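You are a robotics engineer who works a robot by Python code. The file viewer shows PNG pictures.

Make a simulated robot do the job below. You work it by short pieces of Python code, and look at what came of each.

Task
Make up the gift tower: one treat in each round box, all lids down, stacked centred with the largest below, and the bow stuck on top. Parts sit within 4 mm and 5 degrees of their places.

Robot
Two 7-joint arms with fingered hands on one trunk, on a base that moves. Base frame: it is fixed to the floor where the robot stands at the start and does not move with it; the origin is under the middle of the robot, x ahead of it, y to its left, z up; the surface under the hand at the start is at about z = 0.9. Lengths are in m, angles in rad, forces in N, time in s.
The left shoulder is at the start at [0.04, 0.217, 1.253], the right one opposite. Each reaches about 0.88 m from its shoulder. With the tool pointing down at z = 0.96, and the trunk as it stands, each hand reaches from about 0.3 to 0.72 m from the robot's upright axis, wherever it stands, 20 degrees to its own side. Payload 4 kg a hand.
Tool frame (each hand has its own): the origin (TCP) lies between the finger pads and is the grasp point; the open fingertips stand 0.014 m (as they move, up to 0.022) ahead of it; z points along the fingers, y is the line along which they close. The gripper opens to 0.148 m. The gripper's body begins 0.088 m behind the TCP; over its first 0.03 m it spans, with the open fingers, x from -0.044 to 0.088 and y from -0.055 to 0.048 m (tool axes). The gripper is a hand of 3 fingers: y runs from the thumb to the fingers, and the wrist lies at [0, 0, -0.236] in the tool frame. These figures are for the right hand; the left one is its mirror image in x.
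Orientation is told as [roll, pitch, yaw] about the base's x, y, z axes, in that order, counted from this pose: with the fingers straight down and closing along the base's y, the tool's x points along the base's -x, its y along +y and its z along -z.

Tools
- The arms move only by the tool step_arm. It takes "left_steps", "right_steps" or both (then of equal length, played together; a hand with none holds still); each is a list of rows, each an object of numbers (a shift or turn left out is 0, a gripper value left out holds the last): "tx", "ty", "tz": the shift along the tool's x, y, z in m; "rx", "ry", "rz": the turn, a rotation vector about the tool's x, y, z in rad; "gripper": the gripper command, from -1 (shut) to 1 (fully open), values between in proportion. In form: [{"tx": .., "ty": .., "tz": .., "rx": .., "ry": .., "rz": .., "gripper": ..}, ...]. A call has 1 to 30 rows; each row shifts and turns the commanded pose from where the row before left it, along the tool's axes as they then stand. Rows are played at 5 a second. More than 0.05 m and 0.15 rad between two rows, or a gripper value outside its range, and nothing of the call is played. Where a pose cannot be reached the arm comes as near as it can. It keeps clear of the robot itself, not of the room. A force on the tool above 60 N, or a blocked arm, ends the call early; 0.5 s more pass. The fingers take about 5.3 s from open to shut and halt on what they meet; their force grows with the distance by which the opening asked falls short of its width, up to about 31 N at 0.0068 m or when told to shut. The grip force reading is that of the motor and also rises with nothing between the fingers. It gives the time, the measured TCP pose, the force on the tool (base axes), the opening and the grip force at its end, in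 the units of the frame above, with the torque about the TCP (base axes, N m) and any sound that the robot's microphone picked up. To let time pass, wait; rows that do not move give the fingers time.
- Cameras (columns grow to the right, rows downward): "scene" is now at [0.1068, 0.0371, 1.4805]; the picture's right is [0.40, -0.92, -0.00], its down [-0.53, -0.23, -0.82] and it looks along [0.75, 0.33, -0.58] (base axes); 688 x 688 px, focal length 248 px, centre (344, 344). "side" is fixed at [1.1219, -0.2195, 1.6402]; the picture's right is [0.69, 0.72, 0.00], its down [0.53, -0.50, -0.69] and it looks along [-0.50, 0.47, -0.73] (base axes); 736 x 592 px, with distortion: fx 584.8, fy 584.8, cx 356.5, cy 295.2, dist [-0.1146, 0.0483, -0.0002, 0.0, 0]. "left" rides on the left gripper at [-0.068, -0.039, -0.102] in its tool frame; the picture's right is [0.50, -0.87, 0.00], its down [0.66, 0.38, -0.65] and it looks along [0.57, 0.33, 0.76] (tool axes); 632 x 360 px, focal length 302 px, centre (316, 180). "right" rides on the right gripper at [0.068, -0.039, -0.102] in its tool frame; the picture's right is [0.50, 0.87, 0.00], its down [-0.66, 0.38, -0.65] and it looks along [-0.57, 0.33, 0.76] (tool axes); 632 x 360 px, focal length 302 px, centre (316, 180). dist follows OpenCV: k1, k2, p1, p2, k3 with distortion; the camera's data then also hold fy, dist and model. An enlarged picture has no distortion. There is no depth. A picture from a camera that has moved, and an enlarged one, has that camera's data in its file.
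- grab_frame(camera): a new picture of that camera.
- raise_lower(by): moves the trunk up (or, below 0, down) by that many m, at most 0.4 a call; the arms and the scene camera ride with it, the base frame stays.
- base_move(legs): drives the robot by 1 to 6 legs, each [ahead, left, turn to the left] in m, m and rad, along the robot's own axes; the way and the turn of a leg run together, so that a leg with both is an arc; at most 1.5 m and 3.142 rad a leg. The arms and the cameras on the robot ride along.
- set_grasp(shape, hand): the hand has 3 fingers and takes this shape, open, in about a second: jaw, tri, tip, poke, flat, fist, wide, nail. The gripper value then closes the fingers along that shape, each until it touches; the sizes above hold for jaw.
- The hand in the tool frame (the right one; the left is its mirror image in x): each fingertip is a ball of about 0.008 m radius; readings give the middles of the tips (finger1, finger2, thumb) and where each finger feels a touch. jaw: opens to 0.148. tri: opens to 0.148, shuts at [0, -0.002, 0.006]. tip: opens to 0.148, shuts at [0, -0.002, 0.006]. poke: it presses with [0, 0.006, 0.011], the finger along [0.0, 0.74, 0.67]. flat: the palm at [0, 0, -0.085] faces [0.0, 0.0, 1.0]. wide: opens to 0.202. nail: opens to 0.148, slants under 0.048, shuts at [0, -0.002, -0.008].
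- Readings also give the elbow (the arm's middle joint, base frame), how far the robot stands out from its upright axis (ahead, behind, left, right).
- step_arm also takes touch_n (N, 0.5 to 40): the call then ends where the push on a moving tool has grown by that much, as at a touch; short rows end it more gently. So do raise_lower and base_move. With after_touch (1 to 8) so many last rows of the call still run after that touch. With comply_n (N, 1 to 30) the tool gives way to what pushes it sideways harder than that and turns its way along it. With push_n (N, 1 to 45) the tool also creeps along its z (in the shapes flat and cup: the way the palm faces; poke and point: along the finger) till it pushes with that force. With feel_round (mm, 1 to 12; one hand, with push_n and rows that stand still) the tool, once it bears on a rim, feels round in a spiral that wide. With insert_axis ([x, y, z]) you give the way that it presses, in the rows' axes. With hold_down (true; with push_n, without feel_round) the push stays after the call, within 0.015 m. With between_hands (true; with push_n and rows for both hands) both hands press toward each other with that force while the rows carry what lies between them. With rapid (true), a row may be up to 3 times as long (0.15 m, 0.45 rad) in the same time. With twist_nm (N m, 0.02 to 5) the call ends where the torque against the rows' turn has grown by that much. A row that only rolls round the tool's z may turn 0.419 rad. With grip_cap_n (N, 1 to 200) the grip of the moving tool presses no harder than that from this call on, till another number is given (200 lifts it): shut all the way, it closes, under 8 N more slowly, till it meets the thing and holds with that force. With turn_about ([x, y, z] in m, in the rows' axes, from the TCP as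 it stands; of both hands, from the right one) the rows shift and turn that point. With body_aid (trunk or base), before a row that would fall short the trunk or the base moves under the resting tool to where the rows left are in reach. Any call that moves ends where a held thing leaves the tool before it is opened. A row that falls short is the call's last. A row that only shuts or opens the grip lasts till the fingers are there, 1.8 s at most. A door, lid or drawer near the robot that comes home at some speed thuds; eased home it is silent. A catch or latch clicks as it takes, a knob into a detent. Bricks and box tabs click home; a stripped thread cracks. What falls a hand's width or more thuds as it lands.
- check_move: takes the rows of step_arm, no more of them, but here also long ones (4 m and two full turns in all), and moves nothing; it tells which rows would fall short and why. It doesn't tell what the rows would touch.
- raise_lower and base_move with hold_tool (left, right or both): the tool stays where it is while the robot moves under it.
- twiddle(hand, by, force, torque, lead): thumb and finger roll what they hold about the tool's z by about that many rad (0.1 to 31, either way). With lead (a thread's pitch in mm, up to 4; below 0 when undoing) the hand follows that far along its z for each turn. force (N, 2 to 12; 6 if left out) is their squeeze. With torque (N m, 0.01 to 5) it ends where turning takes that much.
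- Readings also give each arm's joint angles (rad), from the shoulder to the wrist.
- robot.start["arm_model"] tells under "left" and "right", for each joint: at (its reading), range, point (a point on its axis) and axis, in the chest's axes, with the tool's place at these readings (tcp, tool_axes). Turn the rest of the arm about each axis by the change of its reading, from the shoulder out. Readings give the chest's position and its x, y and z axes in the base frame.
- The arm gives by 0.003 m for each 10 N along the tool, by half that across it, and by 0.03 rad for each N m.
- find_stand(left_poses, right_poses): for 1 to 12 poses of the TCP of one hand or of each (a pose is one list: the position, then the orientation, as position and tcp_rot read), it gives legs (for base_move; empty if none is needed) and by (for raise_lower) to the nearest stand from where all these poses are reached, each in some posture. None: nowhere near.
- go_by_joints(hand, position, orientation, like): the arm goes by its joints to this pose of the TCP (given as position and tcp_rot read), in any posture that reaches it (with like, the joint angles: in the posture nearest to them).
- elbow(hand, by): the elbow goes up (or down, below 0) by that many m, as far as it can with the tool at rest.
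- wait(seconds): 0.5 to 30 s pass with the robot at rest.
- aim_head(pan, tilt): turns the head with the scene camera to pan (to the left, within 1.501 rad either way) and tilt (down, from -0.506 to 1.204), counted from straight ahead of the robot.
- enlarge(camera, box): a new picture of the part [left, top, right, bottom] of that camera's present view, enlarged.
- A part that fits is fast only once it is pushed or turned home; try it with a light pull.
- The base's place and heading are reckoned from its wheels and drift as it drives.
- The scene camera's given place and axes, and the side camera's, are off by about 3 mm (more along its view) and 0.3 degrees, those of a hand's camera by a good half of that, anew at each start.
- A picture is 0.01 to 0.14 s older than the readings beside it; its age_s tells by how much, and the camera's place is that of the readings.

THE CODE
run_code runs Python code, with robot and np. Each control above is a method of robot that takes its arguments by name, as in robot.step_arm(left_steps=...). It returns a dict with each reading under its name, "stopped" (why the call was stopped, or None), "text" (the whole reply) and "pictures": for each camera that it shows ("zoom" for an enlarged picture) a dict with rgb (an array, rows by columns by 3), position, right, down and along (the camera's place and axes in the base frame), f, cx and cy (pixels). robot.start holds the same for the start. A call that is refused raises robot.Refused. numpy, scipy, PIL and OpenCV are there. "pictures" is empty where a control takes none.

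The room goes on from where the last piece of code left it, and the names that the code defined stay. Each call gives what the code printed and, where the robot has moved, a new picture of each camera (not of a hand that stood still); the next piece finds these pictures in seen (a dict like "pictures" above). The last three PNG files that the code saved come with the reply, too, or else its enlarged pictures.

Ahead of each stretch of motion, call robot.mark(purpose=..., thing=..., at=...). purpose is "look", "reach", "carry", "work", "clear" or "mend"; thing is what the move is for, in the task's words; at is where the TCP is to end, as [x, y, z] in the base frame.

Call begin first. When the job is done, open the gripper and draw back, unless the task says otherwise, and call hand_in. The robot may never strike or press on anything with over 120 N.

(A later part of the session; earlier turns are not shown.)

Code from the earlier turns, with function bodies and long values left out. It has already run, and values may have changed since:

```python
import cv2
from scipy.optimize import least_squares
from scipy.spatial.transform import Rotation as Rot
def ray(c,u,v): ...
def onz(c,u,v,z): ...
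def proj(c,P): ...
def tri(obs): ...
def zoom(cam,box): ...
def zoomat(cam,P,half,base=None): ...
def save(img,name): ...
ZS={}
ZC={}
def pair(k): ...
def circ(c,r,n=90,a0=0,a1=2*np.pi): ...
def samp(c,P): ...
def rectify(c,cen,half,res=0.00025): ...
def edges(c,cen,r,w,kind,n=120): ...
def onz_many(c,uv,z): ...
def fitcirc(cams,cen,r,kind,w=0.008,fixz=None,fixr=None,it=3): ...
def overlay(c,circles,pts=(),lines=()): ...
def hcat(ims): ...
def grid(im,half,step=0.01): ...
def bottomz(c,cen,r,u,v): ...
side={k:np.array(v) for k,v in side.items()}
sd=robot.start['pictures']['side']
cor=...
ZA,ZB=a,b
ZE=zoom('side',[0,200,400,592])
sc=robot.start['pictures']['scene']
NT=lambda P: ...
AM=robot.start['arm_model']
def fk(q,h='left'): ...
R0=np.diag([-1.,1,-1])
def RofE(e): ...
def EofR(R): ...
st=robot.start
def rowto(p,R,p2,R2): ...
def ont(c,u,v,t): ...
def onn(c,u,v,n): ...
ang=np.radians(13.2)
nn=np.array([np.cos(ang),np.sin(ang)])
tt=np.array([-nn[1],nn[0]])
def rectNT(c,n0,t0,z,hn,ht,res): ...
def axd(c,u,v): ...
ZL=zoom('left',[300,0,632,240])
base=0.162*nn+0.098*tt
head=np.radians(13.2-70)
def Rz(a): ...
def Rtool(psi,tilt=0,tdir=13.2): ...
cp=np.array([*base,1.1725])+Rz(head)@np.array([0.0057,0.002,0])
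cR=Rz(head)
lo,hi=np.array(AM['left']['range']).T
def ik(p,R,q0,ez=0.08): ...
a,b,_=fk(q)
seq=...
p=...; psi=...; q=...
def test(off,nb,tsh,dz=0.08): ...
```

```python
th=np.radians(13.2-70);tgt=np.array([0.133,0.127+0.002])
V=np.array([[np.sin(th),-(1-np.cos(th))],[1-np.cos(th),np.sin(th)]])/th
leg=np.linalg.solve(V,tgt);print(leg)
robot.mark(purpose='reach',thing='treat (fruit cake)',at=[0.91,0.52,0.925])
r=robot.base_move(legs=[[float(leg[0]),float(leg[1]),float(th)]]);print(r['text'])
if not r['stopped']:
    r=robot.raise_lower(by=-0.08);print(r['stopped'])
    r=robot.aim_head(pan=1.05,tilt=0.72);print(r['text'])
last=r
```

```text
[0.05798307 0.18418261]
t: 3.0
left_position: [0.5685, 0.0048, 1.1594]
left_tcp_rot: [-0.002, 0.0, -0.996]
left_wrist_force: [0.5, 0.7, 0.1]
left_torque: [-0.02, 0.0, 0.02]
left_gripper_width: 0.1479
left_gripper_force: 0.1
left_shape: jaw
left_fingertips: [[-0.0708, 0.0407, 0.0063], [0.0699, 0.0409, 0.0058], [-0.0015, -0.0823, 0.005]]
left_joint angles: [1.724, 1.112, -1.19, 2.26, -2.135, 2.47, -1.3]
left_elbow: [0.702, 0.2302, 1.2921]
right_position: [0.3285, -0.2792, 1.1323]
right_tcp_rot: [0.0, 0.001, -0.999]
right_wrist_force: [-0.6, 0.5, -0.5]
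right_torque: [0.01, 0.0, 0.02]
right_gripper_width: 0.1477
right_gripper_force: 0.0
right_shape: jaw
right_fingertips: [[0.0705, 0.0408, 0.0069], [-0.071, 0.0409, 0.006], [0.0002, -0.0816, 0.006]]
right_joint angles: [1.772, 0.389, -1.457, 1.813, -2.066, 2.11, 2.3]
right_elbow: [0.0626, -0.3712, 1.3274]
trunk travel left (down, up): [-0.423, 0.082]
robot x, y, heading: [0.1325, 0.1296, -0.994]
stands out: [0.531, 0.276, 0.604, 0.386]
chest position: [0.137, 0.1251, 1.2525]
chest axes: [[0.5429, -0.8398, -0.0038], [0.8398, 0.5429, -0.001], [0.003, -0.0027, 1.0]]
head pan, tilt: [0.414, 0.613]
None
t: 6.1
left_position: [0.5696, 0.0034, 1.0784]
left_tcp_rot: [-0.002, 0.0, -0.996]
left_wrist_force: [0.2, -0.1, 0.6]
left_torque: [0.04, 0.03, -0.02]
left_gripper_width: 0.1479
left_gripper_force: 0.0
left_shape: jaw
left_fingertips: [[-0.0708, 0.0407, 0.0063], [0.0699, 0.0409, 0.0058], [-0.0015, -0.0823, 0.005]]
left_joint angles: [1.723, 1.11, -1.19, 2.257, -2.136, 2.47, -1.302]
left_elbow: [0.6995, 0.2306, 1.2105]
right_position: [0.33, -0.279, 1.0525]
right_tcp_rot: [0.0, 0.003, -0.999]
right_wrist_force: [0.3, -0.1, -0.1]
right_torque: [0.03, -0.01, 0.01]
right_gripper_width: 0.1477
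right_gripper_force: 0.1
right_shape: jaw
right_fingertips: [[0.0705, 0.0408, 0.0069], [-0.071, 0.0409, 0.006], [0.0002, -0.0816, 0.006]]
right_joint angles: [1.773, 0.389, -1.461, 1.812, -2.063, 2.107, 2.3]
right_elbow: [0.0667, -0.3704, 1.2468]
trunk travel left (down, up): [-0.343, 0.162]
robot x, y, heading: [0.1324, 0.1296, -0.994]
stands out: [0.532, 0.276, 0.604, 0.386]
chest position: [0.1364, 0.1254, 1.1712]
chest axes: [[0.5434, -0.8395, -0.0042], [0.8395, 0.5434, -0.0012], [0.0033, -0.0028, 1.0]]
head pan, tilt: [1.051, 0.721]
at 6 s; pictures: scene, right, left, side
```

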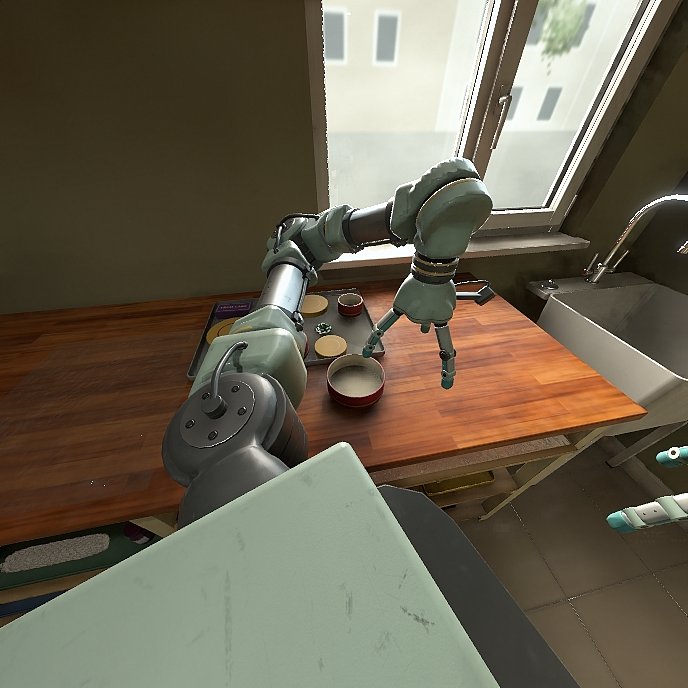

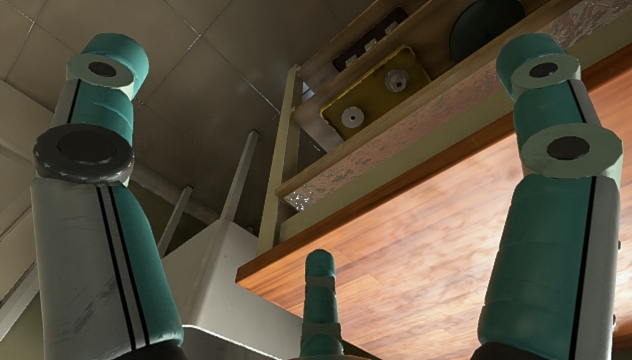

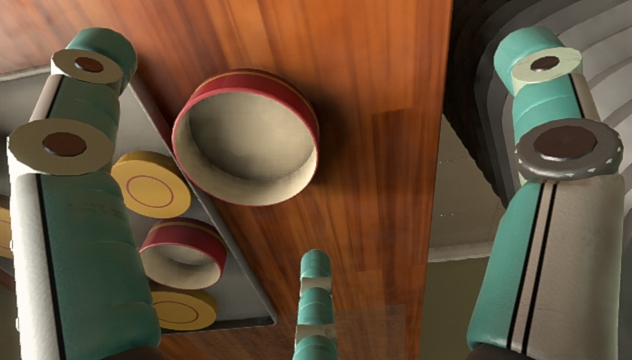

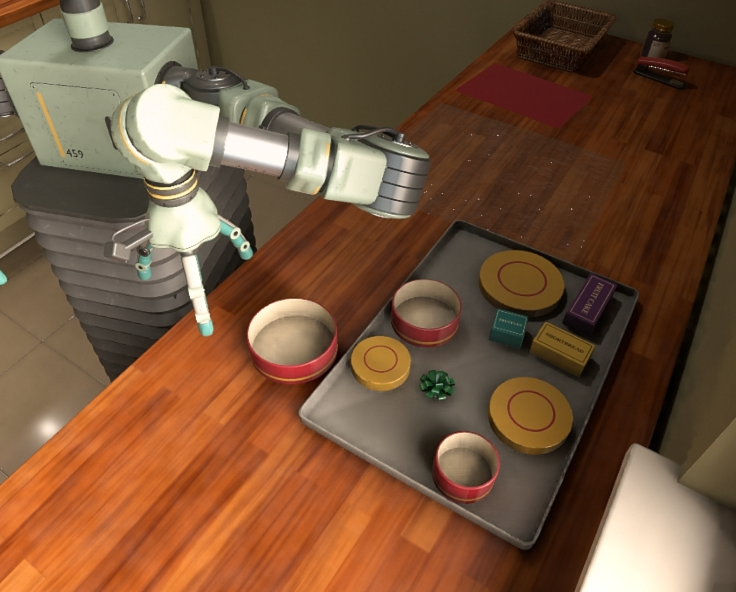

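```python
print(seen['side']['position'],seen['side']['along'])
H0=seen['left'];C2=seen['scene']
def camtool(c,r):
    p=np.array(r['left_position']);R=RofE(r['left_tcp_rot'])
    return (R.T@(c['position']-p)).round(4),(R.T@c['along']).round(4),(R.T@c['right']).round(4)
print(camtool(H0,last),camtool(st['pictures']['left'],st))
RAD={'Lbox':0.0672,'Mbox':0.0532,'Sbox':0.0391,'Llid':0.0414,'Mlid':0.0331,'Slid':0.0248}
OBS=[]
for k in RAD:
    OBS.append(('side',k,ZS[k]))
ims=[]
for cam,base_,ks,half in (('left',H0,('Lbox','Slid','Mbox'),150),('scene',C2,('Lbox','Slid','Sbox','Mlid'),45)):
    for k in ks:
        c=zoomat(cam,side[k],half,base_);OBS.append((cam,k,c))
        q,e,n=fitcirc([c],side[k],RAD[k],'rim' if 'box' in k else 'ring',w=0.012,fixz=side[k][2],it=4)
        print(cam,k,((q[:3]-side[k])*1000).round(1),q[3].round(4),round(e,5),n)
        if k=='Lbox':ims.append(overlay(c,[(side[k],RAD[k],(0,255,0)),(q[:3],q[3],(0,0,255))]))
save(hcat(ims),'a.png')
def tipsW(r):
    return np.array(r['left_position'])+np.array(r['left_fingertips'])@RofE(r['left_tcp_rot']).T
def ballov(c,T,rad=0.008,im=None):
    im=c['rgb'].copy() if im is None else im
    for P in T:
        u,v=proj(c,P)[0];rr=rad*c['f']/((P-c['position'])@c['along'])
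        cv2.circle(im,(int((u-.5)*16),int((v-.5)*16)),int(rr*16),(255,255,0),1,cv2.LINE_AA,4)
    return im
a=zoomat('side',np.array(last['left_position']),85,sd);b=zoomat('scene',np.array(last['left_position']),60,C2)
save(hcat([ballov(a,tipsW(last)),ballov(b,tipsW(last))]),'b.png')
save(ballov(H0,tipsW(last)),'c.png')
```

```text
[ 1.1219 -0.2195  1.6402] [-0.4957  0.473  -0.7284]
(array([-0.0672, -0.0388, -0.1043]), array([0.5672, 0.327 , 0.7558]), array([ 0.5009, -0.8656, -0.0015])) (array([-0.0683, -0.0389, -0.1047]), array([0.5655, 0.3285, 0.7566]), array([ 0.4998, -0.8661,  0.0024]))
left Lbox [-0.6 -1.8  0. ] 0.0681 0.00011 [120]
left Slid [ 0.7 -1.7  0. ] 0.0251 3e-05 [120]
left Mbox [2.3 1.3 0. ] 0.0543 0.00011 [103]
scene Lbox [ 1.9 -2.1  0. ] 0.0694 0.0001 [102]
scene Slid [ 0.8 -1.6  0. ] 0.0249 4e-05 [120]
scene Sbox [ 1.  -1.5  0. ] 0.0413 0.0002 [114]
scene Mlid [ 1.6 -1.1  0. ] 0.0331 4e-05 [98]
at 6 s; pictures: a.png, b.png, c.png
```

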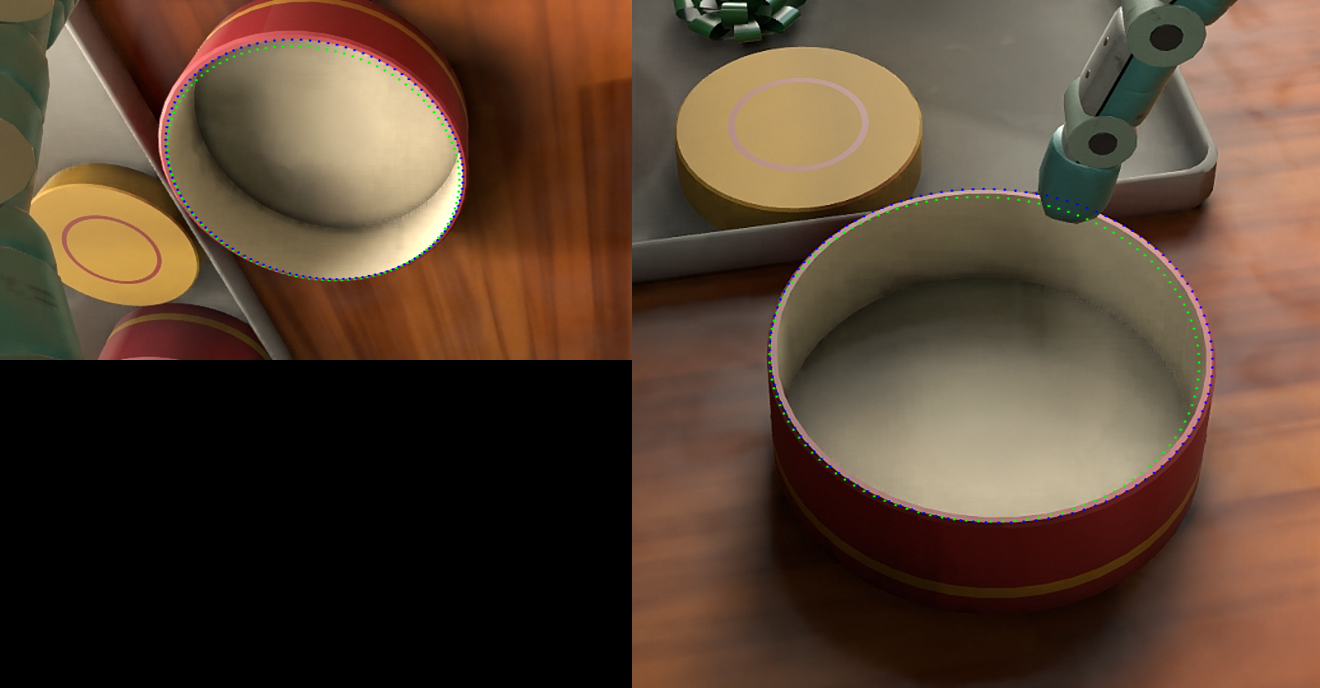

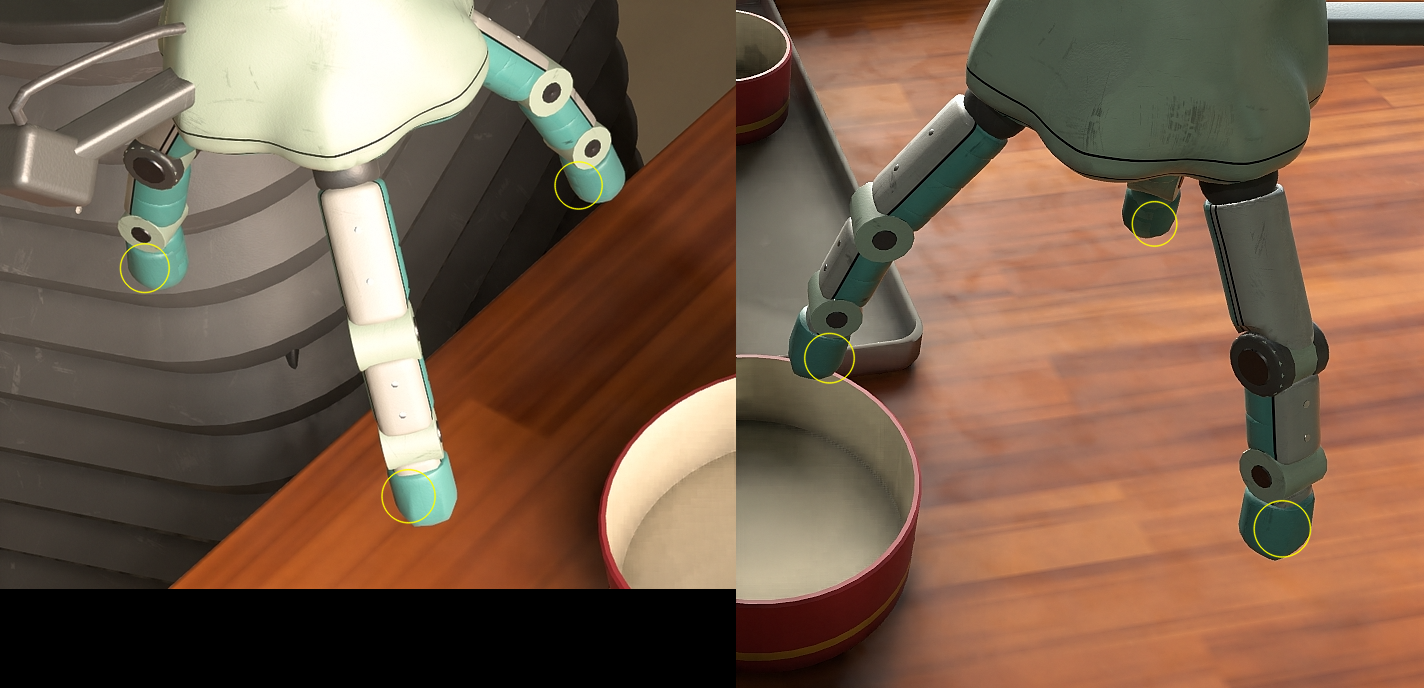

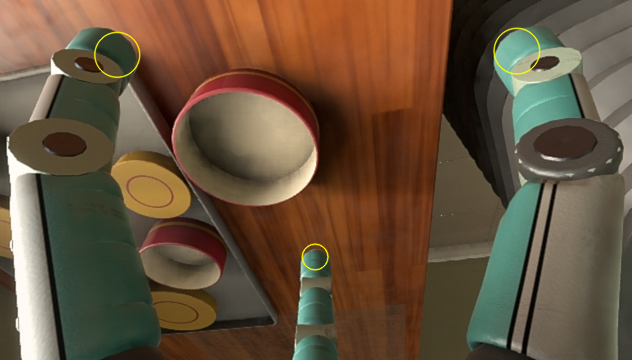

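```python
from scipy.spatial.transform import Slerp
for k,zt in (('cake',0.9312),('short',0.9318),('truf',0.9316)):
    side[k]=np.array([onz(ZS[k],u,v,zt) for u,v in cor[k][0]]).mean(0);print(k,side[k].round(4))
cmd={'p':np.array([0.569,0.004,1.0788]),'R':RofE([-0.001,0.0,-0.995]),'g':1.0}
LOG=[]
def G(w):return float(np.clip(-1+2*w/0.148,-1,1))
def pose(r):return np.array(r['left_position']),RofE(r['left_tcp_rot'])
def brief(r):
    p,R=pose(r)
    print('t',r['t'],'stop:',r['stopped'],'| p',p,'rot',np.degrees(r['left_tcp_rot']).round(1),'| err mm',((p-cmd['p'])*1000).round(1),'mrad',(Rot.from_matrix(R@cmd['R'].T).as_rotvec()*1000).round(0))
    print('  F',r['left_wrist_force'],'T',r['left_torque'],'w',r['left_gripper_width'],'gf',r['left_gripper_force'],'tips',r['left_fingertips'])
    print('  q',r['left_joint angles'],'elb',r['left_elbow'],'chest z',r['chest position'][2],{k:v for k,v in r.items() if k not in st})
def polyline(P,blend):
    P=[np.array(p,float) for p in P];out=[P[0]]
    for i in range(1,len(P)-1):
        a,b,c=P[i-1],P[i],P[i+1];la,lc=np.linalg.norm(b-a),np.linalg.norm(c-b)
        s=b+(a-b)/la*min(blend,la*0.5);e=b+(c-b)/lc*min(blend,lc*0.5)
        for u in np.linspace(0,1,20):out.append((1-u)**2*s+2*u*(1-u)*b+u*u*e)
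    out.append(P[-1]);out=np.array(out)
    L=np.r_[0,np.cumsum(np.linalg.norm(np.diff(out,axis=0),axis=1))]
    return out,L
def plan(way,R2=None,g=None,vmax=0.042,wmax=0.135,blend=0.04,rspan=(0,1),gspan=(0,1),nmin=2):
    pts,L=polyline([cmd['p']]+list(way),blend);R1=cmd['R'];R2=R1 if R2 is None else R2
    rv=Rot.from_matrix(R2@R1.T).as_rotvec()
    for n in range(nmin,90):
        k=np.arange(n)+0.5;ramp=min(3.0,n/2);v=np.minimum(1,np.minimum(k,n-k)/ramp);s=np.r_[0,np.cumsum(v)]/v.sum()
        Ps=np.stack([np.interp(s*L[-1],L,pts[:,i]) for i in range(3)],1)
        a=np.clip((s-rspan[0])/(rspan[1]-rspan[0]),0,1)
        if np.linalg.norm(np.diff(Ps,axis=0),axis=1).max()<=vmax and np.diff(a).max()*np.linalg.norm(rv)<=wmax:break
    Rs=[Rot.from_rotvec(rv*x).as_matrix()@R1 for x in a];rows=[]
    for i in range(n):
        row=rowto(Ps[i],Rs[i],Ps[i+1],Rs[i+1])
        if g is not None:
            b=np.clip((s[i+1]-gspan[0])/(gspan[1]-gspan[0]),0,1)
            if b>0:row['gripper']=float(cmd['g']+(g-cmd['g'])*b)
        rows.append(row)
    return rows
def run(rows,resync=False,show=True,**kw):
    global last
    for i in range(0,len(rows),30):
        ch=rows[i:i+30];r=robot.step_arm(left_steps=ch,**kw);last=r
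        for w in ch:
            cmd['p']=cmd['p']+cmd['R']@np.array([w.get(k,0) for k in ('tx','ty','tz')])
            cmd['R']=cmd['R']@Rot.from_rotvec([w.get(k,0) for k in ('rx','ry','rz')]).as_matrix()
            if 'gripper' in w:cmd['g']=w['gripper']
        if r['stopped']:break
    if show:brief(r)
    LOG.append((cmd['p'].copy(),cmd['R'].copy(),*pose(r),r['stopped']))
    if r['stopped'] or resync: cmd['p']=pose(r)[0]
    return r
def chk(rows):
    t=robot.check_move(left_steps=rows[:30])['text'];print(len(rows),t.split('\n')[0] if t.startswith('every') else t);return t.startswith('every')
OFF=np.array([0.001,-0.001,0])
Rc=Rtool(100.6,3.0,25)
# treat centre lies at tool y=-0.011 at the tips' level (tool z=+0.006)
pg=side['cake']+OFF-[0,0,0.012]-Rc@np.array([0,-0.012,0.006]);print(pg)
ph=pg+[0,0,0.045]
rows=plan([ph+np.r_[-0.03*nn,0.04],ph],Rc,G(0.088),gspan=(0.1,0.8),rspan=(0,0.95))
if chk(rows):
    robot.mark(purpose='reach',thing='treat (fruit cake)',at=pg.tolist())
    r=run(rows)
```

```text
cake [0.9194 0.5246 0.9312]
short [0.9389 0.4058 0.9318]
truf [0.8539 0.3778 0.9316]
[0.90829148 0.52128287 0.92458348]
25 every row is in reach
t 12.3 stop: None | p [0.9077 0.5214 0.9707] rot [ -2.8  -0.9 100.6] | err mm [-0.6  0.1  1.1] mrad [ 2.  2. -0.]
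  F [0.2, 0.4, -0.5] T [-0.01, 0.01, -0.01] w 0.088 gf 0.0 tips [[-0.0442, 0.026, 0.0059], [0.0455, 0.0268, 0.0059], [0.0001, -0.0518, 0.0052]]
  q [1.491, 1.737, -1.297, 0.56, -2.407, 2.002, -0.665] elb [0.6263, 0.4355, 1.1823] chest z 1.1707 {"left joints allow a turn about the tool's z of": [2.269, -3.84]}
at 12 s; pictures: scene, left, side
```

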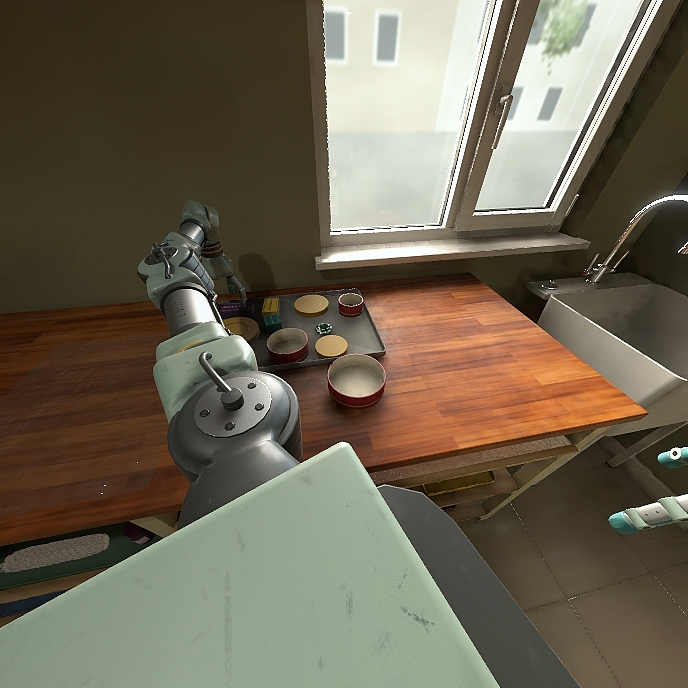

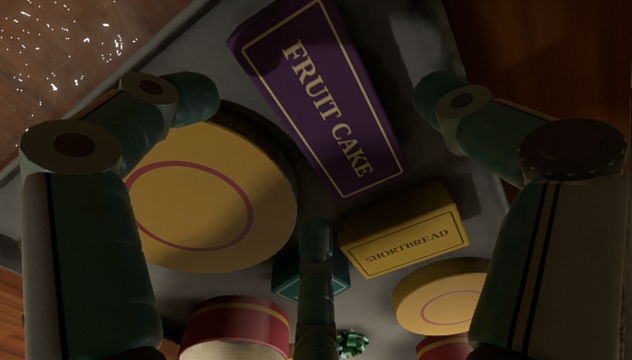

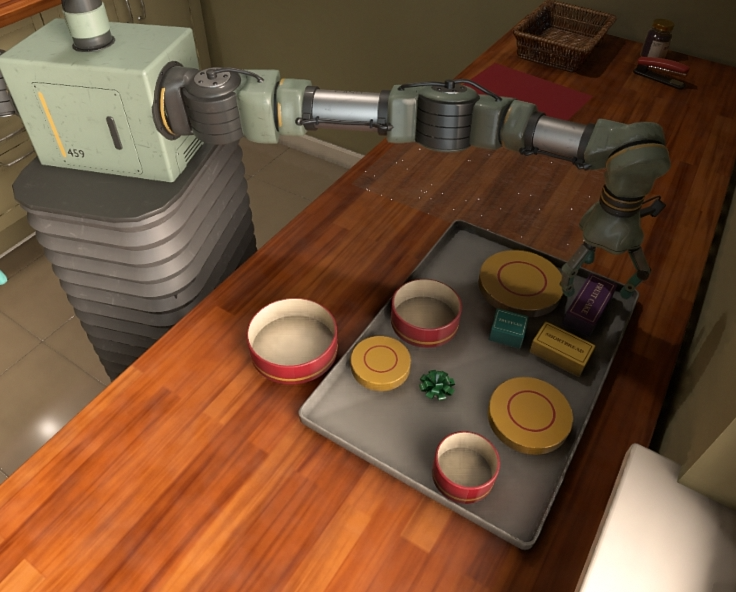

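```python
H1=seen['left'];r1=last
def bright(im,a=2):return cv2.convertScaleAbs(im,alpha=a)
a=zoomat('side',cmd['p']+[0,0,0.02],62,sd);b=zoomat('scene',cmd['p']+[0,0,0.02],45,seen['scene'])
FA,FB=a,b
save(bright(hcat([ballov(a,tipsW(last)),ballov(b,tipsW(last))]),2.2),'a.png')
TR={'cake':(0.1035,0.040,100.6),'short':(0.0771,0.0396,10.35),'truf':(0.0469,0.0389,26.7)}
def rect(cen,L,W,a):
    a=np.radians(a);e=np.array([np.cos(a),np.sin(a),0]);f=np.array([-e[1],e[0],0])
    return np.array([cen+e*L/2*i+f*W/2*j for i,j in ((1,1),(-1,1),(-1,-1),(1,-1))])
def up(c,s=2):
    d=dict(c);d['rgb']=cv2.resize(c['rgb'],None,fx=s,fy=s,interpolation=cv2.INTER_CUBIC)
    for k in ('f','cx','cy'):d[k]=c[k]*s
    return d
c=up(H1);c['rgb']=bright(c['rgb'],2.2)
im=overlay(c,[(side[k],RAD[k],(0,255,0)) for k in ('Llid','Mlid','Mbox')],[p for k in TR for p in rect(side[k],*TR[k])])
save(ballov(c,tipsW(last),im=im),'b.png')
for k in ('Llid','Mlid'):
    c=zoomat('left',side[k],110,H1);OBS.append(('left',k,c))
    q,e,n=fitcirc([c],side[k],RAD[k],'ring',w=0.012,fixz=side[k][2],it=4);print(k,((q[:3]-side[k])*1000).round(1),q[3].round(4),round(e,5),n)
```

```text
Llid [ -4.8 -10.1   0. ] 0.0426 8e-05 [112]
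Mlid [ -0.6 -13.6   0. ] 0.0339 2e-05 [89]
at 12 s; pictures: a.png, b.png
```

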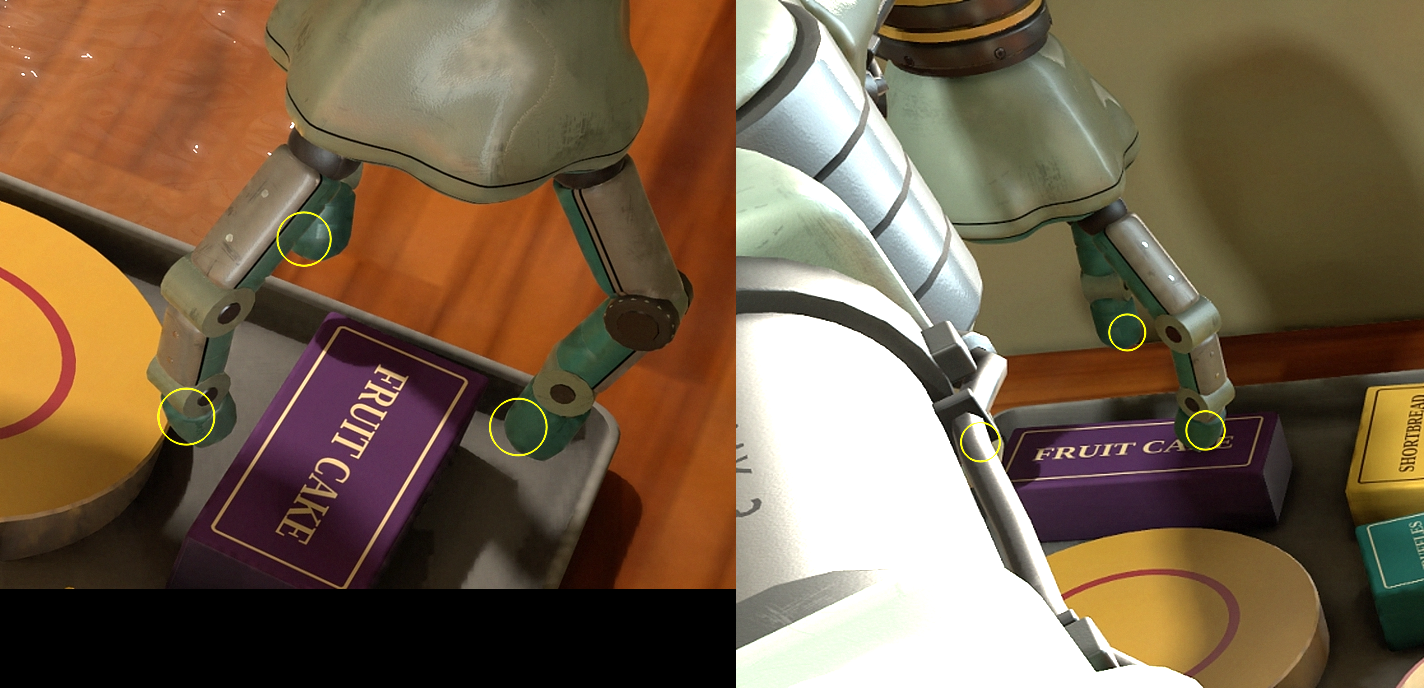

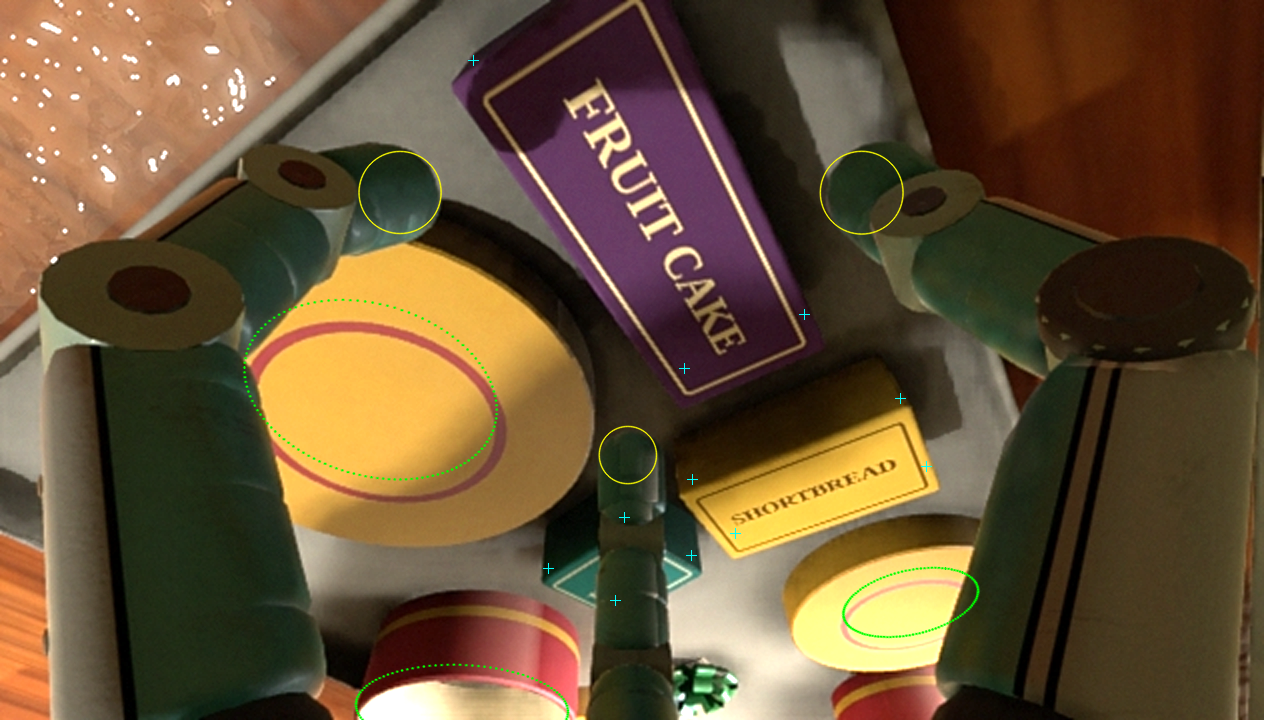

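```python
print(camtool(H1,r1))
C3=seen['scene']
for k in ('Lbox','Slid','Sbox','Mlid','Mbox'):
    OBS.append(('scene',k,zoomat('scene',side[k],45,C3)))
print(C2['position'],C3['position'],C2['along'],C3['along'])
p0r=np.array([0.5696,0.0034,1.0784])
A0=zoomat('side',p0r,85,sd);B0=zoomat('scene',p0r,60,C2);B0={**B0,**{k:C2[k] for k in ('position','right','down','along')}}
ZT=zoomat('scene',side['short'],45,C3)
save(bright(up(H0)['rgb'],1.3),'a.png');save(bright(ZT['rgb'],2),'b.png')
```

```text
(array([-0.0669, -0.0393, -0.1042]), array([0.5669, 0.3267, 0.7562]), array([ 0.4982, -0.8672,  0.0012]))
[0.233  0.112  1.3907] [0.2335 0.1147 1.3905] [ 0.7484  0.043  -0.6618] [ 0.7481  0.0418 -0.6622]
at 12 s; pictures: a.png, b.png
```

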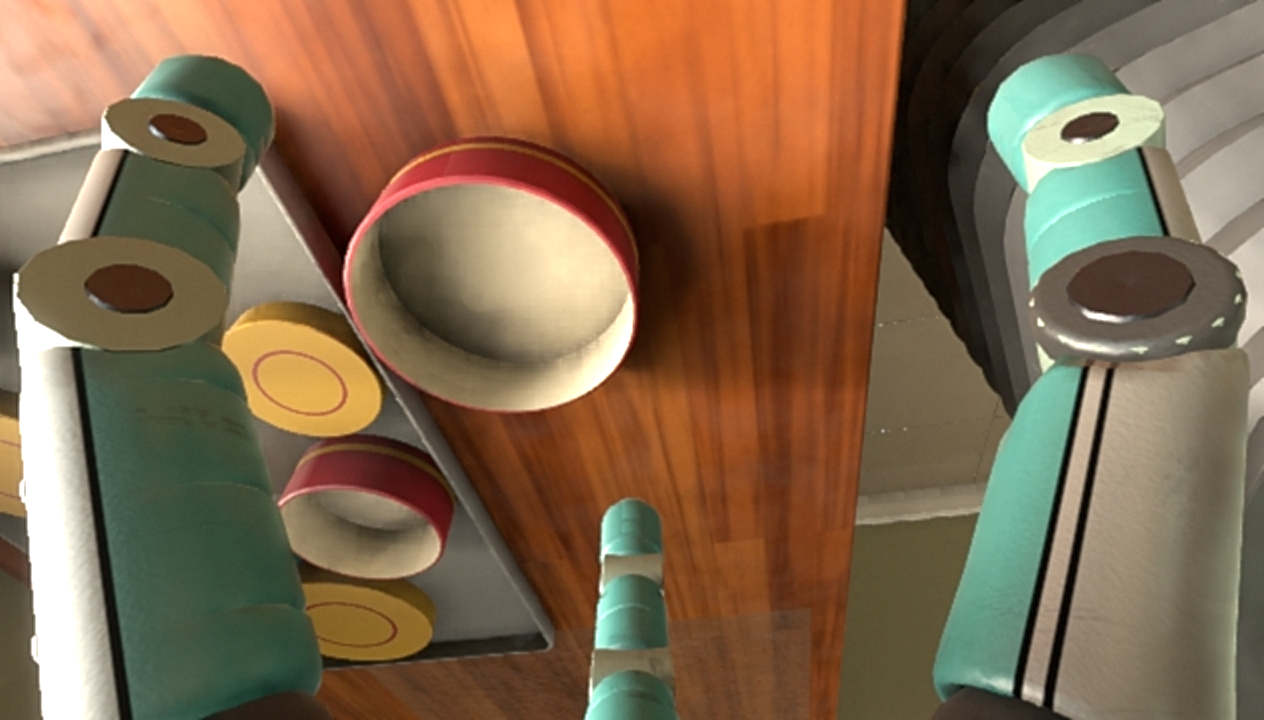

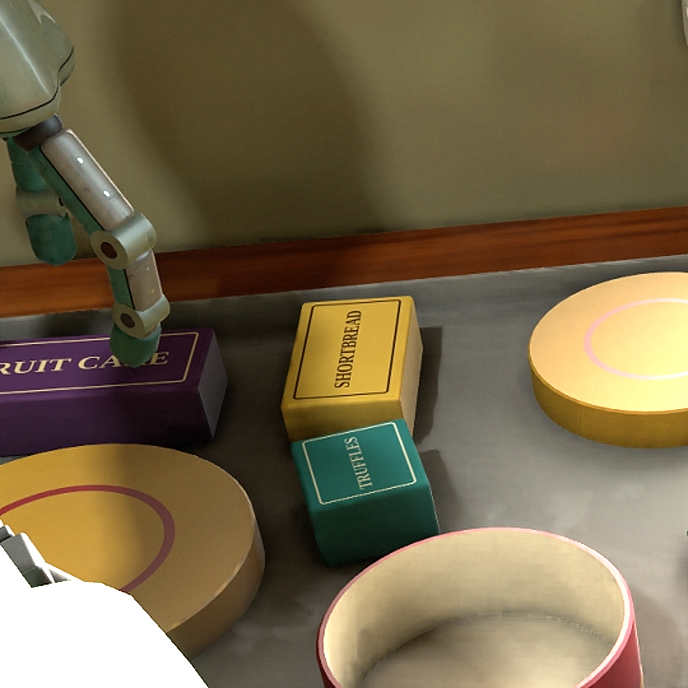

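```python
def cM(c):
    M=np.stack([c['right'],c['down'],c['along']],1);U,_,Vt=np.linalg.svd(M);return U@Vt
def mk(c,p,M):return {**c,'position':p,'right':M[:,0],'down':M[:,1],'along':M[:,2]}
ex=lambda v:Rot.from_rotvec(v).as_matrix()
HCp=np.array([-0.0675,-0.039,-0.1044]);al=np.array([0.5665,0.3274,0.7562]);rt=np.array([0.4996,-0.8663,0.0005])
HCM=cM({'right':rt,'down':np.cross(al,rt),'along':al})
def toolavg(r,H,cp_=None,cR_=None):
    p,R=pose(r);R2=cM(H)@HCM.T;Rs=[R,R2]+([cR_] if cR_ is not None else [])
    Rm=Rot.from_matrix(np.array(Rs)).mean().as_matrix();ps=[p,H['position']-Rm@HCp]+([cp_] if cp_ is not None else [])
    return np.mean(ps,0),Rm
STOP={0:toolavg({'left_position':p0r,'left_tcp_rot':[-0.002,0,-0.996]},H0),1:toolavg(r1,H1)}
PAR={};PRI={}
def addpar(n,v,s=None):
    PAR[n]=np.array(v,float)
    if s is not None:PRI[n]=(np.array(v,float),np.array(s,float))
s6=lambda a,b:[a]*3+[b]*3
addpar('side',[0]*6,s6(0.004,0.006));addpar('scene',[0]*6,s6(0.003,0.005));addpar('hand',[0]*6,s6(0.002,0.003));addpar('odo',[0]*3,[0.005,0.005,0.015])
for i in STOP:addpar(('stop',i),[0]*6,s6(0.0006,0.0015))
for i in ('s',0,1):addpar(('sv',i),[0]*6,s6(0.0008,0.0015))
for k in RAD:addpar(k,[*side[k],RAD[k]])
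for k in TR:addpar(k,[*side[k],TR[k][0],TR[k][1],np.radians(TR[k][2])])
addpar('w',[0.011,0.010],[0.003,0.003]);addpar('dr',[0.0022],[0.001])
addpar(('f',148),[0.072,-0.04,0.082,-0.012],[0.02]*4);addpar(('f',88),[0.072,-0.04,0.062,-0.01],[0.02]*4)
def toolT(i,P=None):
    P=PAR if P is None else P
    p,R=STOP[i];d=P.get(('stop',i),np.zeros(6));return p+d[:3],ex(d[3:])@R
def true(kind,c,i=None,P=None):
    P=PAR if P is None else P
    if kind=='side':
        d=P['side'];return mk(c,c['position']+d[:3],ex(d[3:])@cM(c))
    if kind=='scene':
        d=P['scene']+P.get(('sv',i),np.zeros(6));M=cM(c);p=c['position']+M@d[:3];M=M@ex(d[3:])
        if i=='s':o=P['odo'];Q=Rz(o[2]);p=Q@p+[o[0],o[1],0];M=Q@M
        return mk(c,p,M)
    p,R=toolT(i,P);d=P['hand'];return mk(c,p+R@(HCp+HCM@d[:3]),R@HCM@ex(d[3:]))
CO=[]
def addcirc(kind,k,c,i,guess=None,w=0.012,key=None):
    kd='rim' if 'box' in k else 'ring';g=side[k] if guess is None else guess
    q,e,n=fitcirc([c],g,RAD[k],kd,w=w,fixz=g[2],it=4);E=edges(c,q[:3],q[3],0.003,kd)
    d=np.linalg.norm(onz_many(c,E,q[2])[:,:2]-q[:2],axis=1)-q[3];E=E[np.abs(d)<0.0005][::4]
    CO.append((kind,key or k,c,i,E));return q,len(E)
for k in RAD:addcirc('scene',k,ZC[k],'s') if k!='Mbox' else None
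for kind,k,c in OBS:
    i=None
    if kind=='scene':i=0 if np.allclose(c['position'],C2['position']) else 1
    if kind=='left':i=0 if np.allclose(c['position'],H0['position']) else 1
    if kind=='scene' and k=='Mbox':continue
    addcirc(kind,k,c,i)
H0u,H1u=up(H0),up(H1)
FANG={'F1':150,'F2':30,'T':270}
JO=[('side',A0,0,148,[('F2',2,552,92),('F2',3,592,148),('T',3,141,235)]),('scene',B0,0,148,[('F2',2,148,240),('F2',3,100,320),('T',3,525,476)]),('left',H0u,0,148,[('F1',2,129,287),('F1',3,180,128),('T',3,1089,126)]),
('side',FA,1,88,[('F2',2,229,313),('F2',3,206,396),('T',3,562,394)]),('scene',FB,1,88,[('F2',2,437,333),('F2',3,455,405)]),('left',H1u,1,88,[('F1',2,149,287),('F1',3,302,174),('T',3,925,200)])]
TO=[]
def addtreat(kind,k,c,i,uv,cc=None):
    q=PAR[k];pr=proj(c if cc is None else cc,rect(q[:3],q[3],q[4],np.degrees(q[5])));uv=np.array(uv,float)+0.5
    TO.append((kind,k,c,i,uv,[int(np.argmin(np.linalg.norm(pr-x,axis=1))) for x in uv]))
for k in cor:addtreat('side',k,ZS[k],None,cor[k][0])
addtreat('left','cake',H1u,1,[(483,97),(636,-3),(806,343),(686,396)]);addtreat('left','short',H1u,1,[(696,502),(904,421),(927,483),(737,553)])
addtreat('scene','short',ZT,1,[(311,304),(403,298),(389,393),(294,401)]);addtreat('scene','truf',ZT,1,[(302,442),(393,421),(418,482),(319,505)]);addtreat('scene','cake',ZT,1,[(199,332),(186,380)])
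EXTRA=[]
def resid(P,det=False):
    out=[];D={}
    for n,(v,s) in PRI.items():out.append((P[n]-v)/s);D['pri',n]=out[-1]
    for kind,k,c,i,E in CO:
        q=P[k];t=true(kind,c,i,P);rr=q[3]+(P['dr'][0] if kind=='scene' and 'box' in k else 0)
        out.append((np.linalg.norm(onz_many(t,E,q[2])[:,:2]-q[:2],axis=1)-rr)/(0.0012 if 'box' in k and kind!='side' else 0.0004));D[kind,k,i]=out[-1]
    for kind,k,c,i,uv,ix in TO:
        q=P[k];t=true(kind,c,i,P);out.append((proj(t,rect(q[:3],q[3],q[4],np.degrees(q[5])))[ix]-uv).ravel()/1.5);D[kind,k,i]=out[-1]
    for kind,c,i,op,L in JO:
        t=true(kind,c,i,P);p,R=toolT(i,P);f=P['f',op]
        for fn,j,u,v in L:
            a=np.radians(FANG[fn]);e=np.array([np.cos(a),np.sin(a),0]);l=np.array([-e[1],e[0],0])
            X=e*f[2*j-4]+[0,0,f[2*j-3]];sg=np.sign((t['position']-p-R@X)@(R@l));X=p+R@(X+sg*l*P['w'][j-2])
            out.append((proj(t,X)[0]-[u+.5,v+.5])/(2.5 if kind=='left' else 1.2));D[kind,fn,j,i]=out[-1]
    out.append(np.array([P['Llid'][2]-P['Mlid'][2],P['Slid'][2]-P['Mlid'][2],P['Mbox'][2]-P['Sbox'][2]])/0.0003);D['lev']=out[-1]
    for f in EXTRA:out.append(f(P));D['ex',len(D)]=out[-1]
    return D if det else np.concatenate(out)
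def solve(show=True):
    ks=list(PAR);ix=np.cumsum([0]+[len(PAR[k]) for k in ks]);un=lambda x:{k:x[ix[i]:ix[i+1]] for i,k in enumerate(ks)}
    s=least_squares(lambda x:resid(un(x)),np.concatenate([PAR[k] for k in ks]),x_scale=0.001,loss='soft_l1',f_scale=2,max_nfev=15)
    PAR.update(un(s.x));sg=un(np.sqrt(np.diag(np.linalg.pinv(s.jac.T@s.jac))))
    if show:
        for k in ks:print(k,PAR[k].round(4),(sg[k]*1000).round(1))
    print('cost',s.cost,{k:np.abs(v).max().round(1) for k,v in resid(PAR,True).items() if np.abs(v).max()>1.8})
np.set_printoptions(suppress=True,linewidth=160)
solve()
```

```text
side [ 0.0002 -0.0014  0.0003 -0.0002 -0.0003  0.0008] [2.  1.8 2.3 1.2 1.3 1.7]
scene [-0.0011  0.002  -0.0002  0.0006  0.0011  0.0006] [1.7 1.8 2.  1.2 1.9 1.5]
hand [ 0.0007 -0.003   0.0039  0.0013  0.0014 -0.0009] [0.4 1.5 1.6 1.3 1.5 1.6]
odo [-0.0006 -0.0004 -0.0021] [1.3 1.3 2.1]
('stop', 0) [0.0014 0.0023 0.002  0.0002 0.0005 0.0008] [0.9 1.5 0.9 1.3 1.3 1.3]
('stop', 1) [ 0.0001  0.0055  0.0008  0.0001 -0.0002  0.0005] [0.6 2.4 0.7 1.3 1.3 1.3]
('sv', 's') [-0.      0.0003 -0.0002  0.0004  0.0011  0.0013] [0.8 0.7 0.8 1.  1.5 1.3]
('sv', 0) [-0.0004  0.0005  0.0001  0.0002  0.0001 -0.0002] [0.7 0.6 0.7 1.  1.1 1.1]
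('sv', 1) [-0.0001  0.0002 -0.     -0.0001 -0.0002 -0.0007] [0.7 0.6 0.7 1.  1.1 1.1]
Lbox [0.6315 0.1072 0.9418 0.0673] [0.8 1.5 2.3 0.2]
Mbox [0.7402 0.2997 0.9457 0.0532] [0.6 1.8 2.3 0.2]
Sbox [0.9612 0.1324 0.9456 0.0392] [0.9 1.7 2.3 0.1]
Llid [0.8032 0.4843 0.9206 0.0414] [0.6 2.2 2.4 0.1]
Mlid [0.9715 0.2709 0.9206 0.0331] [0.8 1.9 2.4 0.1]
Slid [0.7549 0.1804 0.9207 0.0249] [0.6 1.6 2.4 0.1]
cake [0.9192 0.5228 0.9313 0.1037 0.0396 1.7555] [0.7 2.3 2.4 0.5 0.3 3.3]
short [0.9389 0.4042 0.9316 0.0775 0.0397 0.1807] [0.7 2.1 2.4 0.4 0.4 4.9]
truf [0.8537 0.3766 0.9311 0.047  0.0389 0.4659] [0.6 2.  2.4 0.4 0.5 7. ]
w [0.009  0.0077] [0.6 0.4]
dr [0.0021] [0.1]
('f', 148) [ 0.0664 -0.0459  0.0791 -0.0124] [0.4 2.3 0.3 2.3]
('f', 88) [ 0.0644 -0.0456  0.0607 -0.0096] [0.4 2.2 0.7 2.3]
cost 163.2534424665232 {('pri', 'hand'): np.float64(1.9), ('pri', ('stop', 0)): np.float64(3.8), ('pri', ('stop', 1)): np.float64(9.2), ('left', 'short', 1): np.float64(2.4), ('side', 'F2', 2, 0): np.float64(2.4), ('scene', 'F2', 2, 0): np.float64(3.2), ('left', 'F1', 3, 0): np.float64(2.1), ('left', 'T', 3, 0): np.float64(5.0), ('side', 'F2', 2, 1): np.float64(5.3), ('side', 'F2', 3, 1): np.float64(3.0), ('side', 'T', 3, 1): np.float64(9.5), ('scene', 'F2', 2, 1): np.float64(3.6), ('scene', 'F2', 3, 1): np.float64(2.7), ('left', 'F1', 2, 1): np.float64(4.0), ('left', 'F1', 3, 1): np.float64(5.3), ('left', 'T', 3, 1): np.float64(7.3)}
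at 12 s; pictures: none, as the robot has not moved
```

```python
import inspect
for i in STOP:PRI['stop',i]=(np.zeros(6),np.array(s6(0.003,0.005)))
for op in (148,88):addpar(('t',op),PAR['f',op].copy(),[0.01]*4)
def resid(P,det=False):
    out=[];D={}
    for n,(v,s) in PRI.items():out.append((P[n]-v)/s);D['pri',n]=out[-1]
    for kind,k,c,i,E in CO:
        q=P[k];t=true(kind,c,i,P);rr=q[3]+(P['dr'][0] if kind=='scene' and 'box' in k else 0)
        out.append((np.linalg.norm(onz_many(t,E,q[2])[:,:2]-q[:2],axis=1)-rr)/(0.0012 if 'box' in k and kind!='side' else 0.0004));D[kind,k,i]=out[-1]
    for kind,k,c,i,uv,ix in TO:
        q=P[k];t=true(kind,c,i,P);out.append((proj(t,rect(q[:3],q[3],q[4],np.degrees(q[5])))[ix]-uv).ravel()/1.5);D[kind,k,i]=out[-1]
    for kind,c,i,op,L in JO:
        t=true(kind,c,i,P);p,R=toolT(i,P)
        for fn,j,u,v in L:
            f=P['t' if fn=='T' else 'f',op]
            a=np.radians(FANG[fn]);e=np.array([np.cos(a),np.sin(a),0]);l=np.array([-e[1],e[0],0])
            X=e*f[2*j-4]+[0,0,f[2*j-3]];sg=np.sign((t['position']-p-R@X)@(R@l));X=p+R@(X+sg*l*P['w'][j-2])
            out.append((proj(t,X)[0]-[u+.5,v+.5])/(2.5 if kind=='left' else 1.2));D[kind,fn,j,i]=out[-1]
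    out.append(np.array([P['Llid'][2]-P['Mlid'][2],P['Slid'][2]-P['Mlid'][2],P['Mbox'][2]-P['Sbox'][2]])/0.0003);D['lev']=out[-1]
    for f in EXTRA:out.append(f(P));D['ex',len(D)]=out[-1]
    return D if det else np.concatenate(out)
solve()
```

```text
side [-0.0032 -0.0026  0.0008  0.     -0.0009 -0.0005] [2.7 2.4 2.3 1.2 1.3 2.3]
scene [0.0008 0.0001 0.0002 0.0007 0.0012 0.0008] [2.  1.9 2.2 1.3 2.1 1.8]
hand [-0.0002 -0.0001  0.0011  0.0009  0.0009  0.0004] [0.4 1.2 1.3 2.  2.2 1.8]
odo [-0.0009 -0.0002 -0.0045] [1.3 1.4 1.9]
('stop', 0) [ 0.0013  0.001  -0.     -0.0002  0.0007  0.0025] [1.7 1.7 1.8 2.6 2.5 2.6]
('stop', 1) [ 0.0002  0.0013 -0.0002  0.0004 -0.0002  0.0007] [2.1 2.2 1.9 2.4 2.5 2.6]
('sv', 's') [-0.      0.     -0.      0.0001 -0.0001  0.0002] [0.8 0.7 0.8 1.  1.4 1.2]
('sv', 0) [-0.0001  0.      0.      0.      0.0001  0.    ] [0.6 0.6 0.7 1.  1.1 1.1]
('sv', 1) [ 0.0001 -0.0001  0.     -0.0001  0.0001 -0.0001] [0.6 0.6 0.7 1.  1.1 1.1]
Lbox [0.6314 0.1052 0.9455 0.0669] [1.6 1.7 2.3 0.2]
Mbox [0.7397 0.2968 0.9491 0.053 ] [1.7 1.8 2.4 0.2]
Sbox [0.9595 0.13   0.9492 0.039 ] [2.  1.8 2.4 0.2]
Llid [0.8026 0.4805 0.9243 0.0412] [1.9 2.1 2.4 0.1]
Mlid [0.9699 0.2678 0.9243 0.033 ] [2.  1.9 2.4 0.1]
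Slid [0.7542 0.1779 0.9244 0.0247] [1.7 1.7 2.4 0.1]
cake [0.9182 0.5187 0.9349 0.1034 0.0394 1.7512] [2.1 2.2 2.4 0.5 0.3 3.7]
short [0.9376 0.4005 0.9352 0.0771 0.0395 0.1823] [2.  2.  2.4 0.4 0.4 5.1]
truf [0.8528 0.3731 0.9348 0.0467 0.0387 0.4608] [1.9 1.9 2.4 0.4 0.5 7.2]
w [0.0092 0.0082] [0.4 0.3]
dr [0.0021] [0.1]
('f', 148) [ 0.0668 -0.0501  0.0785 -0.0177] [0.3 1.8 0.4 1.9]
('f', 88) [ 0.0654 -0.0492  0.0629 -0.015 ] [0.3 1.8 0.4 1.9]
('t', 148) [ 0.0664 -0.0459  0.079  -0.0177] [10.  10.   0.4  1.9]
('t', 88) [ 0.0644 -0.0456  0.0564 -0.0174] [10.  10.   0.4  1.9]
cost 29.52717996902181 {('left', 'short', 1): np.float64(2.3)}
at 12 s; pictures: none, as the robot has not moved
```

```python
def obj(k,i=None):
    return PAR[k][:3]-(PAR['stop',i][:3] if i is not None else np.mean([PAR['stop',j][:3] for j in STOP if ('stop',j) in PAR],0))
Rc=Rtool(100.4,2.5,25)
pg=obj('cake',1)-[0,0,0.0105]-Rc@np.array([0,-0.0135,0.006]);print(pg)
rows=plan([pg+[0,0,0.022],pg],Rc,G(0.084),vmax=0.012,blend=0.008,gspan=(0,0.4),rspan=(0,0.5))
if chk(rows):
    robot.mark(purpose='reach',thing='treat (fruit cake)',at=pg.tolist())
    r=run(rows,touch_n=4)
    if not r['stopped']:
        r=run([{'gripper':-1}],grip_cap_n=9)
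        print(r['text'])
a=zoomat('side',cmd['p']+[0,0,0.01],62,sd);save(bright(a['rgb'],2.2),'a.png')
```

```text
[0.90444872 0.51485219 0.93001366]
6 every row is in reach
t 14.5 stop: None | p [0.9048 0.5148 0.9313] rot [ -2.1  -0.6 100.2] | err mm [ 0.4 -0.1  1.3] mrad [-1.  6. -3.]
  F [0.3, 0.2, -0.3] T [0.01, 0.0, 0.02] w 0.0844 gf 0.0 tips [[-0.0424, 0.0252, 0.006], [0.0436, 0.0259, 0.0056], [0.0001, -0.0495, 0.0063]]
  q [1.609, 1.765, -1.595, 0.628, -2.185, 1.859, -0.548] elb [0.6221, 0.4446, 1.1689] chest z 1.1707 {"left joints allow a turn about the tool's z of": [2.443, -3.665]}
t 17.1 stop: None | p [0.9045 0.515  0.9313] rot [ -1.9  -0.7 100.4] | err mm [0.1 0.1 1.3] mrad [-0.  8. -0.]
  F [-0.4, 0.3, -0.4] T [-0.01, 0.0, 0.01] w 0.0586 gf 8.5 tips [[-0.0231, 0.0147, 0.0044], [0.0199, 0.0147, 0.0048], [-0.0001, -0.0463, 0.0061]]
  q [1.609, 1.765, -1.597, 0.628, -2.185, 1.859, -0.55] elb [0.6221, 0.4446, 1.1689] chest z 1.1707 {'left_mean force': [-0.25, -0.26, -0.02], 'left_touch': [[-0.0226, 0.0087, 0.0046], [0.0197, 0.0089, 0.0049], [0.0002, -0.041, 0.0063]], 'right_mean force': [0.12, -0.08, -0.03], "left joints allow a turn about the tool's z of": [2.443, -3.665]}
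t: 17.1
left_position: [0.9045, 0.515, 0.9313]
left_tcp_rot: [-0.034, -0.012, 1.752]
left_wrist_force: [-0.4, 0.3, -0.4]
left_mean force: [-0.25, -0.26, -0.02]
left_torque: [-0.01, 0.0, 0.01]
left_gripper_width: 0.0586
left_gripper_force: 8.5
left_shape: jaw
left_fingertips: [[-0.0231, 0.0147, 0.0044], [0.0199, 0.0147, 0.0048], [-0.0001, -0.0463, 0.0061]]
left_touch: [[-0.0226, 0.0087, 0.0046], [0.0197, 0.0089, 0.0049], [0.0002, -0.041, 0.0063]]
left_joint angles: [1.609, 1.765, -1.597, 0.628, -2.185, 1.859, -0.55]
left_elbow: [0.6221, 0.4446, 1.1689]
right_position: [0.3299, -0.2789, 1.0524]
right_tcp_rot: [0.0, 0.003, -0.998]
right_wrist_force: [-0.5, 0.7, 0.2]
right_mean force: [0.12, -0.08, -0.03]
right_torque: [0.0, 0.02, 0.0]
right_gripper_width: 0.1477
right_gripper_force: 0.0
right_shape: jaw
right_fingertips: [[0.0705, 0.0408, 0.0069], [-0.071, 0.0409, 0.006], [0.0002, -0.0816, 0.006]]
right_joint angles: [1.773, 0.393, -1.463, 1.808, -2.063, 2.105, 2.295]
right_elbow: [0.0653, -0.3699, 1.2465]
left joints allow a turn about the tool's z of: [2.443, -3.665]
trunk travel left (down, up): [-0.343, 0.162]
robot x, y, heading: [0.1324, 0.1296, -0.994]
stands out: [0.531, 0.276, 0.941, 0.385]
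chest position: [0.1374, 0.126, 1.1707]
chest axes: [[0.5434, -0.8395, -0.0029], [0.8395, 0.5434, -0.0025], [0.0037, -0.001, 1.0]]
head pan, tilt: [1.051, 0.721]
at 17 s; pictures: scene, left, side, a.png
```

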